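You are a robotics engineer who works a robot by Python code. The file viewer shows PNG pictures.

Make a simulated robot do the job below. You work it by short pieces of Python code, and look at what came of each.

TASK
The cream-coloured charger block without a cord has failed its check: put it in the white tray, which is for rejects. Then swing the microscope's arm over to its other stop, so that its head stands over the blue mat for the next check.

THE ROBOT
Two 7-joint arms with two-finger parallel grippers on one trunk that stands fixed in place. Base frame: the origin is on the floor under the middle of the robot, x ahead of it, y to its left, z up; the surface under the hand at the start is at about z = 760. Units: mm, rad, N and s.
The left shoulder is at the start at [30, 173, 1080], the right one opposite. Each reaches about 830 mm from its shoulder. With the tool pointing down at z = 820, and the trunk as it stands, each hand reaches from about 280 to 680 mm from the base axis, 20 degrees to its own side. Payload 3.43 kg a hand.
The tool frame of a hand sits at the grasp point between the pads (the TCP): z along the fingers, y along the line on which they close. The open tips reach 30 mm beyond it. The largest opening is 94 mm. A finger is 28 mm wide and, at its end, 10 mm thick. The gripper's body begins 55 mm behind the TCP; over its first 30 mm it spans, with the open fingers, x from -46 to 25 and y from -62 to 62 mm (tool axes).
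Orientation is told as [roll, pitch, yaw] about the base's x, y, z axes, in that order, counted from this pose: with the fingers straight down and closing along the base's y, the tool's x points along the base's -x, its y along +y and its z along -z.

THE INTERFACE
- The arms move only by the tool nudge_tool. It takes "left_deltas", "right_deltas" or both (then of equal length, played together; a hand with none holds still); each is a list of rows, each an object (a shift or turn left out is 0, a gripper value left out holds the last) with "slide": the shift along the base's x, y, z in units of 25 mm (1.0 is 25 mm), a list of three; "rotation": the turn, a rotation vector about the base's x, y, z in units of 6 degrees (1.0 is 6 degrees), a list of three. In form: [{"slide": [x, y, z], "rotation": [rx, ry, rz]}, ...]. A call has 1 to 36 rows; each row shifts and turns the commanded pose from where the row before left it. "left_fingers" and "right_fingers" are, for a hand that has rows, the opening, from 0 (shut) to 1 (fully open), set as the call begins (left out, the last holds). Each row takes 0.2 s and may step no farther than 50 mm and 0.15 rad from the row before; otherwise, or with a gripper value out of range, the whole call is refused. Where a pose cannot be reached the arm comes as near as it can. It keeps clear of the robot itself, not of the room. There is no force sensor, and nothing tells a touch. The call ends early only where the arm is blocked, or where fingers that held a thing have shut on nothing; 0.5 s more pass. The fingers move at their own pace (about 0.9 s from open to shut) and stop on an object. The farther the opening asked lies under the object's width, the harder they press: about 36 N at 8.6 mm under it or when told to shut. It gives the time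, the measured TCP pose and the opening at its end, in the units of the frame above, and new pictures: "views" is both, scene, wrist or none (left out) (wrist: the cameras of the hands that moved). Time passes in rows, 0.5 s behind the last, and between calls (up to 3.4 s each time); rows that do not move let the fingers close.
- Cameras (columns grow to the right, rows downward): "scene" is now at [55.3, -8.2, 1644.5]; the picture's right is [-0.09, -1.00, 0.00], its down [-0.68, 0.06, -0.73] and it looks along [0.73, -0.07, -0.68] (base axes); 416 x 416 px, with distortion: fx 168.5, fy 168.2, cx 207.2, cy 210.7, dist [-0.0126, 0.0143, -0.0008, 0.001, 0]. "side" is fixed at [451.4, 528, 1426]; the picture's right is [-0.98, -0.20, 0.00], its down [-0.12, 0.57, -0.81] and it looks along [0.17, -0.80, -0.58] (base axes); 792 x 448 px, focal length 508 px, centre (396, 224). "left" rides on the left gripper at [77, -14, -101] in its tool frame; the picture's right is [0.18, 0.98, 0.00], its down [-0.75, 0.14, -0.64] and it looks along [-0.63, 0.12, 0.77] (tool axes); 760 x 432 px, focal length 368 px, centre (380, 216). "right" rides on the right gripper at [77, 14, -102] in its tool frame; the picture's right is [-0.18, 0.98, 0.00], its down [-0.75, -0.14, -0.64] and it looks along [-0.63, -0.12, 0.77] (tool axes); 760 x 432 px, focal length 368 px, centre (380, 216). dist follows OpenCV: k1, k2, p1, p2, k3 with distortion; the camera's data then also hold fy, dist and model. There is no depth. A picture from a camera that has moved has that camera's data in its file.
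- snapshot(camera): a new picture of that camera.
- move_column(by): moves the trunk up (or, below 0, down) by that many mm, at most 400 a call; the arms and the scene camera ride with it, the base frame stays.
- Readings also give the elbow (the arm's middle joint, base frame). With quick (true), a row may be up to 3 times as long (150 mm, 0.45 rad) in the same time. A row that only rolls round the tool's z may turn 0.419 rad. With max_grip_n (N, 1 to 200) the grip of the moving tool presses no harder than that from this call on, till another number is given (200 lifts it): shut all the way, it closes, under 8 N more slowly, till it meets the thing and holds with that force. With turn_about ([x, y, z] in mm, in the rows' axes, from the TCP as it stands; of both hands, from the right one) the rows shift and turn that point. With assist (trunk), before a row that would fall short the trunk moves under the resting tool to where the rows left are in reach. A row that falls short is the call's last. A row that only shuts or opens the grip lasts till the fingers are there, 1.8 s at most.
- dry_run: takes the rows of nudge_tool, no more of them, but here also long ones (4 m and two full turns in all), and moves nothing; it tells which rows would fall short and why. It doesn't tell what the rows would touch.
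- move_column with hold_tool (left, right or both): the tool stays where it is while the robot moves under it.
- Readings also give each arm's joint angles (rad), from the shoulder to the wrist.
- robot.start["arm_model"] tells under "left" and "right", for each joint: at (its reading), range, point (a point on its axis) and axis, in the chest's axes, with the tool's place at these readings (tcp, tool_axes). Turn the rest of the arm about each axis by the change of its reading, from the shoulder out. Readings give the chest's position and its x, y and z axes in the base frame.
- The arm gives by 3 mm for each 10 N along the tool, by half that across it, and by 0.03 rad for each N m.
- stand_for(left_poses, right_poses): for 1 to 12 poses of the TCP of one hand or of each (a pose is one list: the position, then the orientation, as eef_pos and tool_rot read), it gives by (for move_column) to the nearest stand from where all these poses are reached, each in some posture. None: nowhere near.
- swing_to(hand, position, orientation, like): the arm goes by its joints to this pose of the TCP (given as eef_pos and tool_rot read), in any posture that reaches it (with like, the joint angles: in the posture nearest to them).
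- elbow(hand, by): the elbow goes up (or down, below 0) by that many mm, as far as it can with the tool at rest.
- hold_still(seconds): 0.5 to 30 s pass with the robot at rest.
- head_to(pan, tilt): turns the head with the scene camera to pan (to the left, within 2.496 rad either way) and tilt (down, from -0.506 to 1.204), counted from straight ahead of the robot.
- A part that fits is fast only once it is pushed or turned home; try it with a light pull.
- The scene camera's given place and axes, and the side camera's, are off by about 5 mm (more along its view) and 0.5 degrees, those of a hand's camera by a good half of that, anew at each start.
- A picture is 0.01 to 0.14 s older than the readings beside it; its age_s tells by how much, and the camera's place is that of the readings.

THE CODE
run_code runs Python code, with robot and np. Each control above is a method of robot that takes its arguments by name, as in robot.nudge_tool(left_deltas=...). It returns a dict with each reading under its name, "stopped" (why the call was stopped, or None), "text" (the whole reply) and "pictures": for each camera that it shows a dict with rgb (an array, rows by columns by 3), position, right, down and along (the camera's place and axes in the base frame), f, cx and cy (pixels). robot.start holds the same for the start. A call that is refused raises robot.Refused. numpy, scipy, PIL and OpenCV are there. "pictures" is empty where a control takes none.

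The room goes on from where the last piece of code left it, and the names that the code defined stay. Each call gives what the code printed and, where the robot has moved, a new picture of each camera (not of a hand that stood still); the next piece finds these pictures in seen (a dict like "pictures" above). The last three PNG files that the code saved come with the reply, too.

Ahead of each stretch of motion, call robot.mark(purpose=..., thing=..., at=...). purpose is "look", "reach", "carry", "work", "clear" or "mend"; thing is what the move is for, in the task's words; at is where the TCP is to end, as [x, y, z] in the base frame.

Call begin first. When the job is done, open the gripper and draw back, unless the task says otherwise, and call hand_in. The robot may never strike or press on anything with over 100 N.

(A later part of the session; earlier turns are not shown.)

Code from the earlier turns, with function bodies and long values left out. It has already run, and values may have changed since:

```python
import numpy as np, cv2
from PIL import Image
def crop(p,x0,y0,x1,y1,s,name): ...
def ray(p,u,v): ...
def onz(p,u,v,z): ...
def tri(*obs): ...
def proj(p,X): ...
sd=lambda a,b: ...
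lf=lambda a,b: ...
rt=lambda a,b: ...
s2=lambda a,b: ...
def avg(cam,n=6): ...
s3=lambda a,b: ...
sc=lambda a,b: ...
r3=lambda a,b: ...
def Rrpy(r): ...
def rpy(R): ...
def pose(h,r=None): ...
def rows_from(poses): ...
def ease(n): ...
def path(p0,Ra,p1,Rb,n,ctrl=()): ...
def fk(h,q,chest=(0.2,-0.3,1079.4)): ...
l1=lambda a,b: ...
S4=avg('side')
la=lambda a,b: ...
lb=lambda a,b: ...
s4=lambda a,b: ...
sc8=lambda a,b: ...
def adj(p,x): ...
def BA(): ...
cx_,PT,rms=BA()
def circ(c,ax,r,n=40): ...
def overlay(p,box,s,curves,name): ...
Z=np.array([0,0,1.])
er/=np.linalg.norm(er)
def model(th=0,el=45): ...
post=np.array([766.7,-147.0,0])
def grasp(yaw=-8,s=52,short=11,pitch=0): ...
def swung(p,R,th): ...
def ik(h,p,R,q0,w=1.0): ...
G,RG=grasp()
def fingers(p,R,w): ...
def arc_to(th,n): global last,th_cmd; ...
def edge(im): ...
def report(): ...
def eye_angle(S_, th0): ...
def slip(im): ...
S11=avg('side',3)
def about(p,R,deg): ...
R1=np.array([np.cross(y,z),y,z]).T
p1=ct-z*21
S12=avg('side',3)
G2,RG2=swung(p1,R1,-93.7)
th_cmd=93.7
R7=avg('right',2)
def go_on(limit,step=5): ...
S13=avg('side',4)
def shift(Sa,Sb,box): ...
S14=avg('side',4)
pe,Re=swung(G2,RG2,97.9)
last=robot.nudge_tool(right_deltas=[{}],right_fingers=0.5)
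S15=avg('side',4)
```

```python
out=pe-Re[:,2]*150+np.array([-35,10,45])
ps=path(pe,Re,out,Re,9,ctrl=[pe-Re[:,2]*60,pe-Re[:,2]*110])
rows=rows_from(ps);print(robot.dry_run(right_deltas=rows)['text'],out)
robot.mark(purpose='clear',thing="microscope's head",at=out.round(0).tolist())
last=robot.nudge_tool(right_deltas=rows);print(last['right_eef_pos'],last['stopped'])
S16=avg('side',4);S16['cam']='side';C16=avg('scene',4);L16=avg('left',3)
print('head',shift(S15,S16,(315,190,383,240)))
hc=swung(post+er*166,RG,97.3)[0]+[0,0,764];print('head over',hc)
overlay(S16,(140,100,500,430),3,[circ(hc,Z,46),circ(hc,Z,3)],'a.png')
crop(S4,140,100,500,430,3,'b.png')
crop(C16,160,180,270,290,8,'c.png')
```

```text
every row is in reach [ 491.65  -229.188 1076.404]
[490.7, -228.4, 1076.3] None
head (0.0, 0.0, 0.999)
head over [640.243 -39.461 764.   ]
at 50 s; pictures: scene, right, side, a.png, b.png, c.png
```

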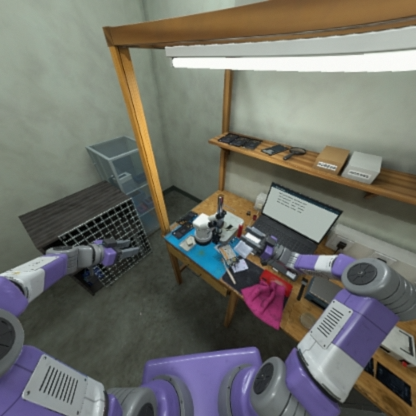

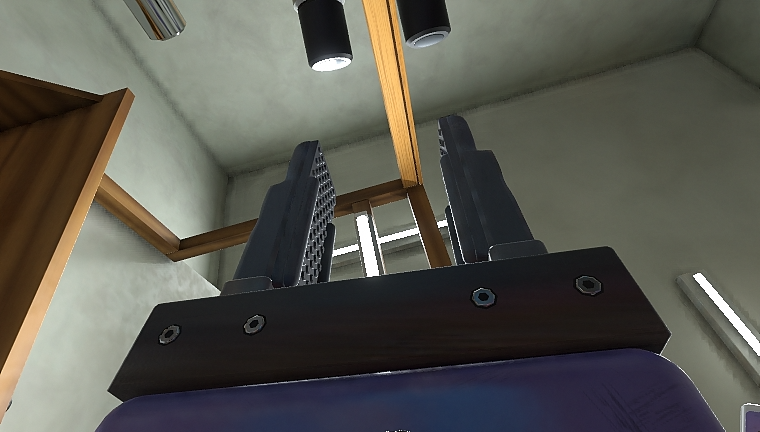

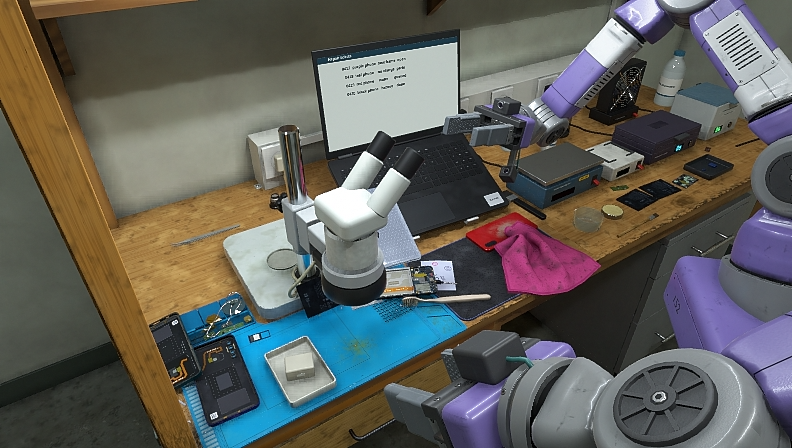

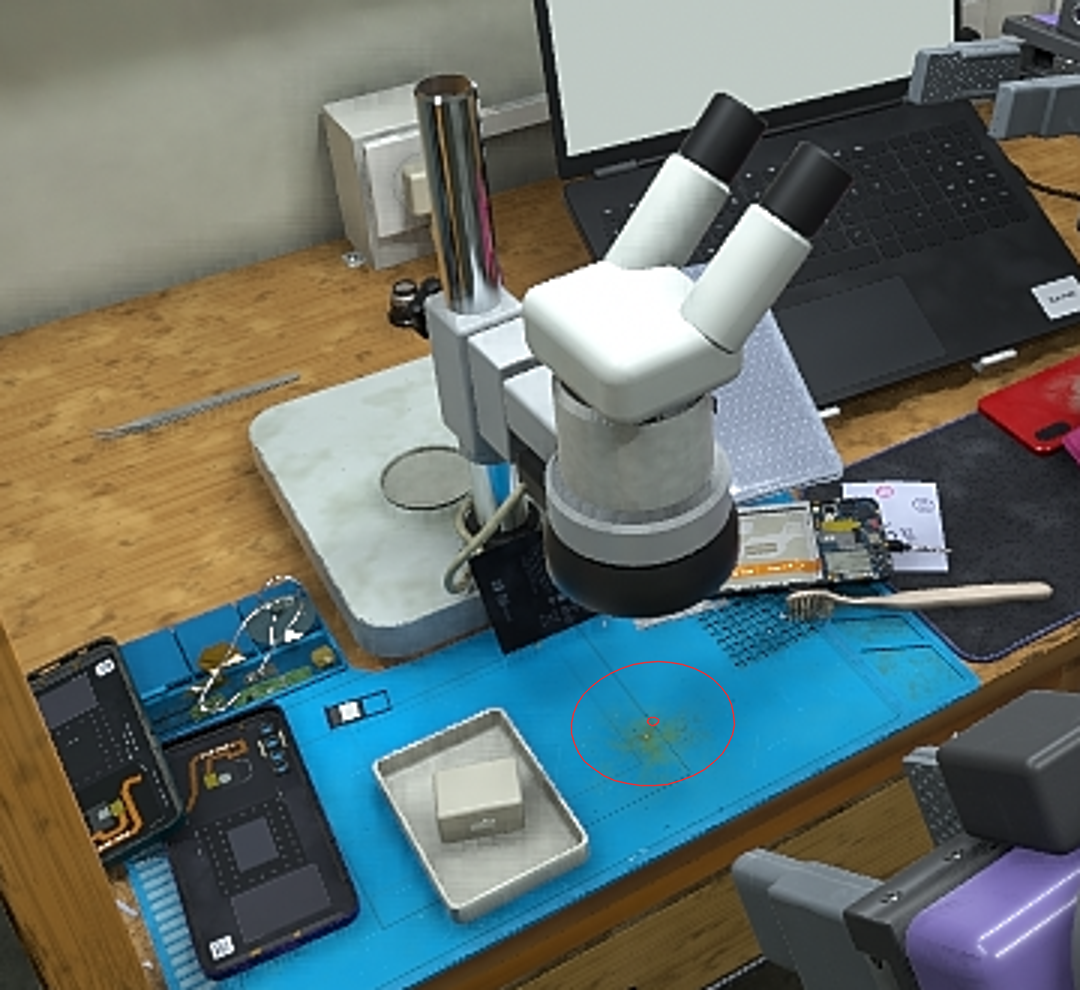

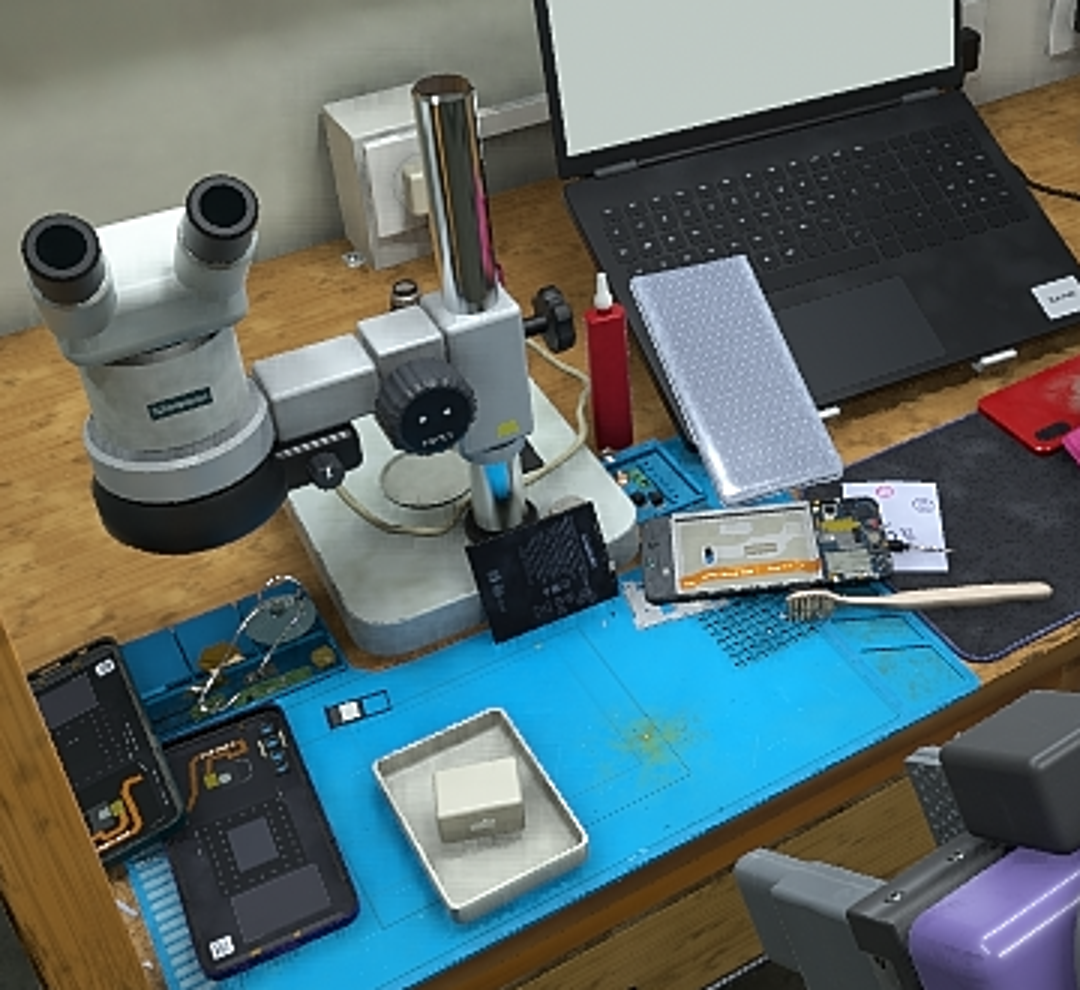

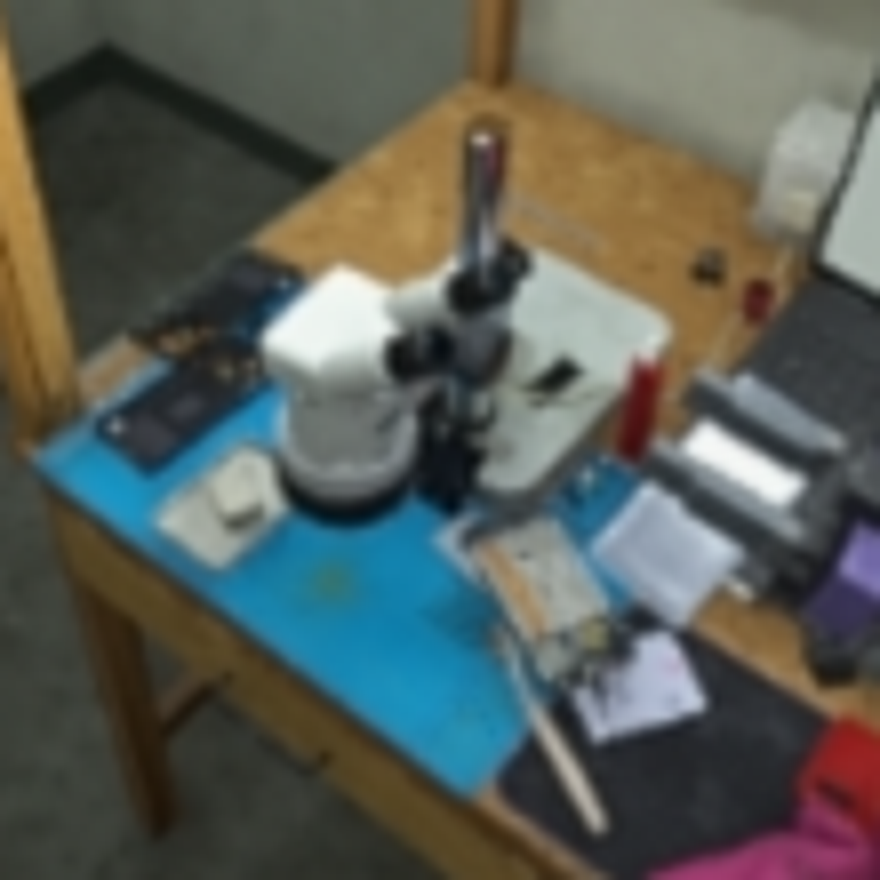

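```python
box=(301,304,316,322)
for n,s in [('S11',S11),('S12',S12),('S13',S13),('S14',S14),('S15',S15),('S16',S16)]: print(n,shift(S4,s,box))
q=adj(S4,cx_)
print(onz(q,140+495/3,100+643/3,767),onz(q,140+502/3,100+655/3,767))
im=np.hstack([s['rgb'][265:330,280:340] for s in (S4,S12,S14,S16)])
Image.fromarray(im).resize((im.shape[1]*5,im.shape[0]*5),Image.BICUBIC).save('a.png')
```

```text
S11 (0.1, 0.0, 0.994)
S12 (0.1, 0.0, 0.994)
S13 (2.1, 2.8, 0.982)
S14 (2.7, 3.4, 0.974)
S15 (2.7, 3.5, 0.972)
S16 (2.7, 3.5, 0.973)
[747.828 -76.171 767.   ] [740.322 -67.695 767.   ]
at 50 s; pictures: a.png
```

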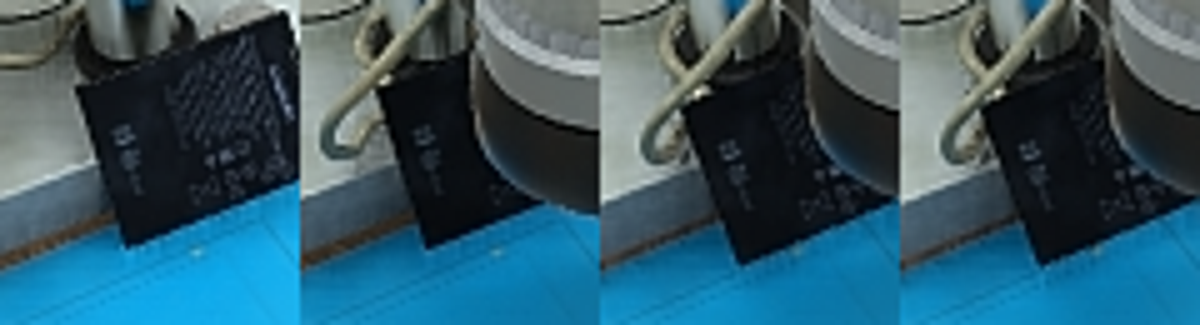

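Request:
hand_in()

```text
Handed in.
```

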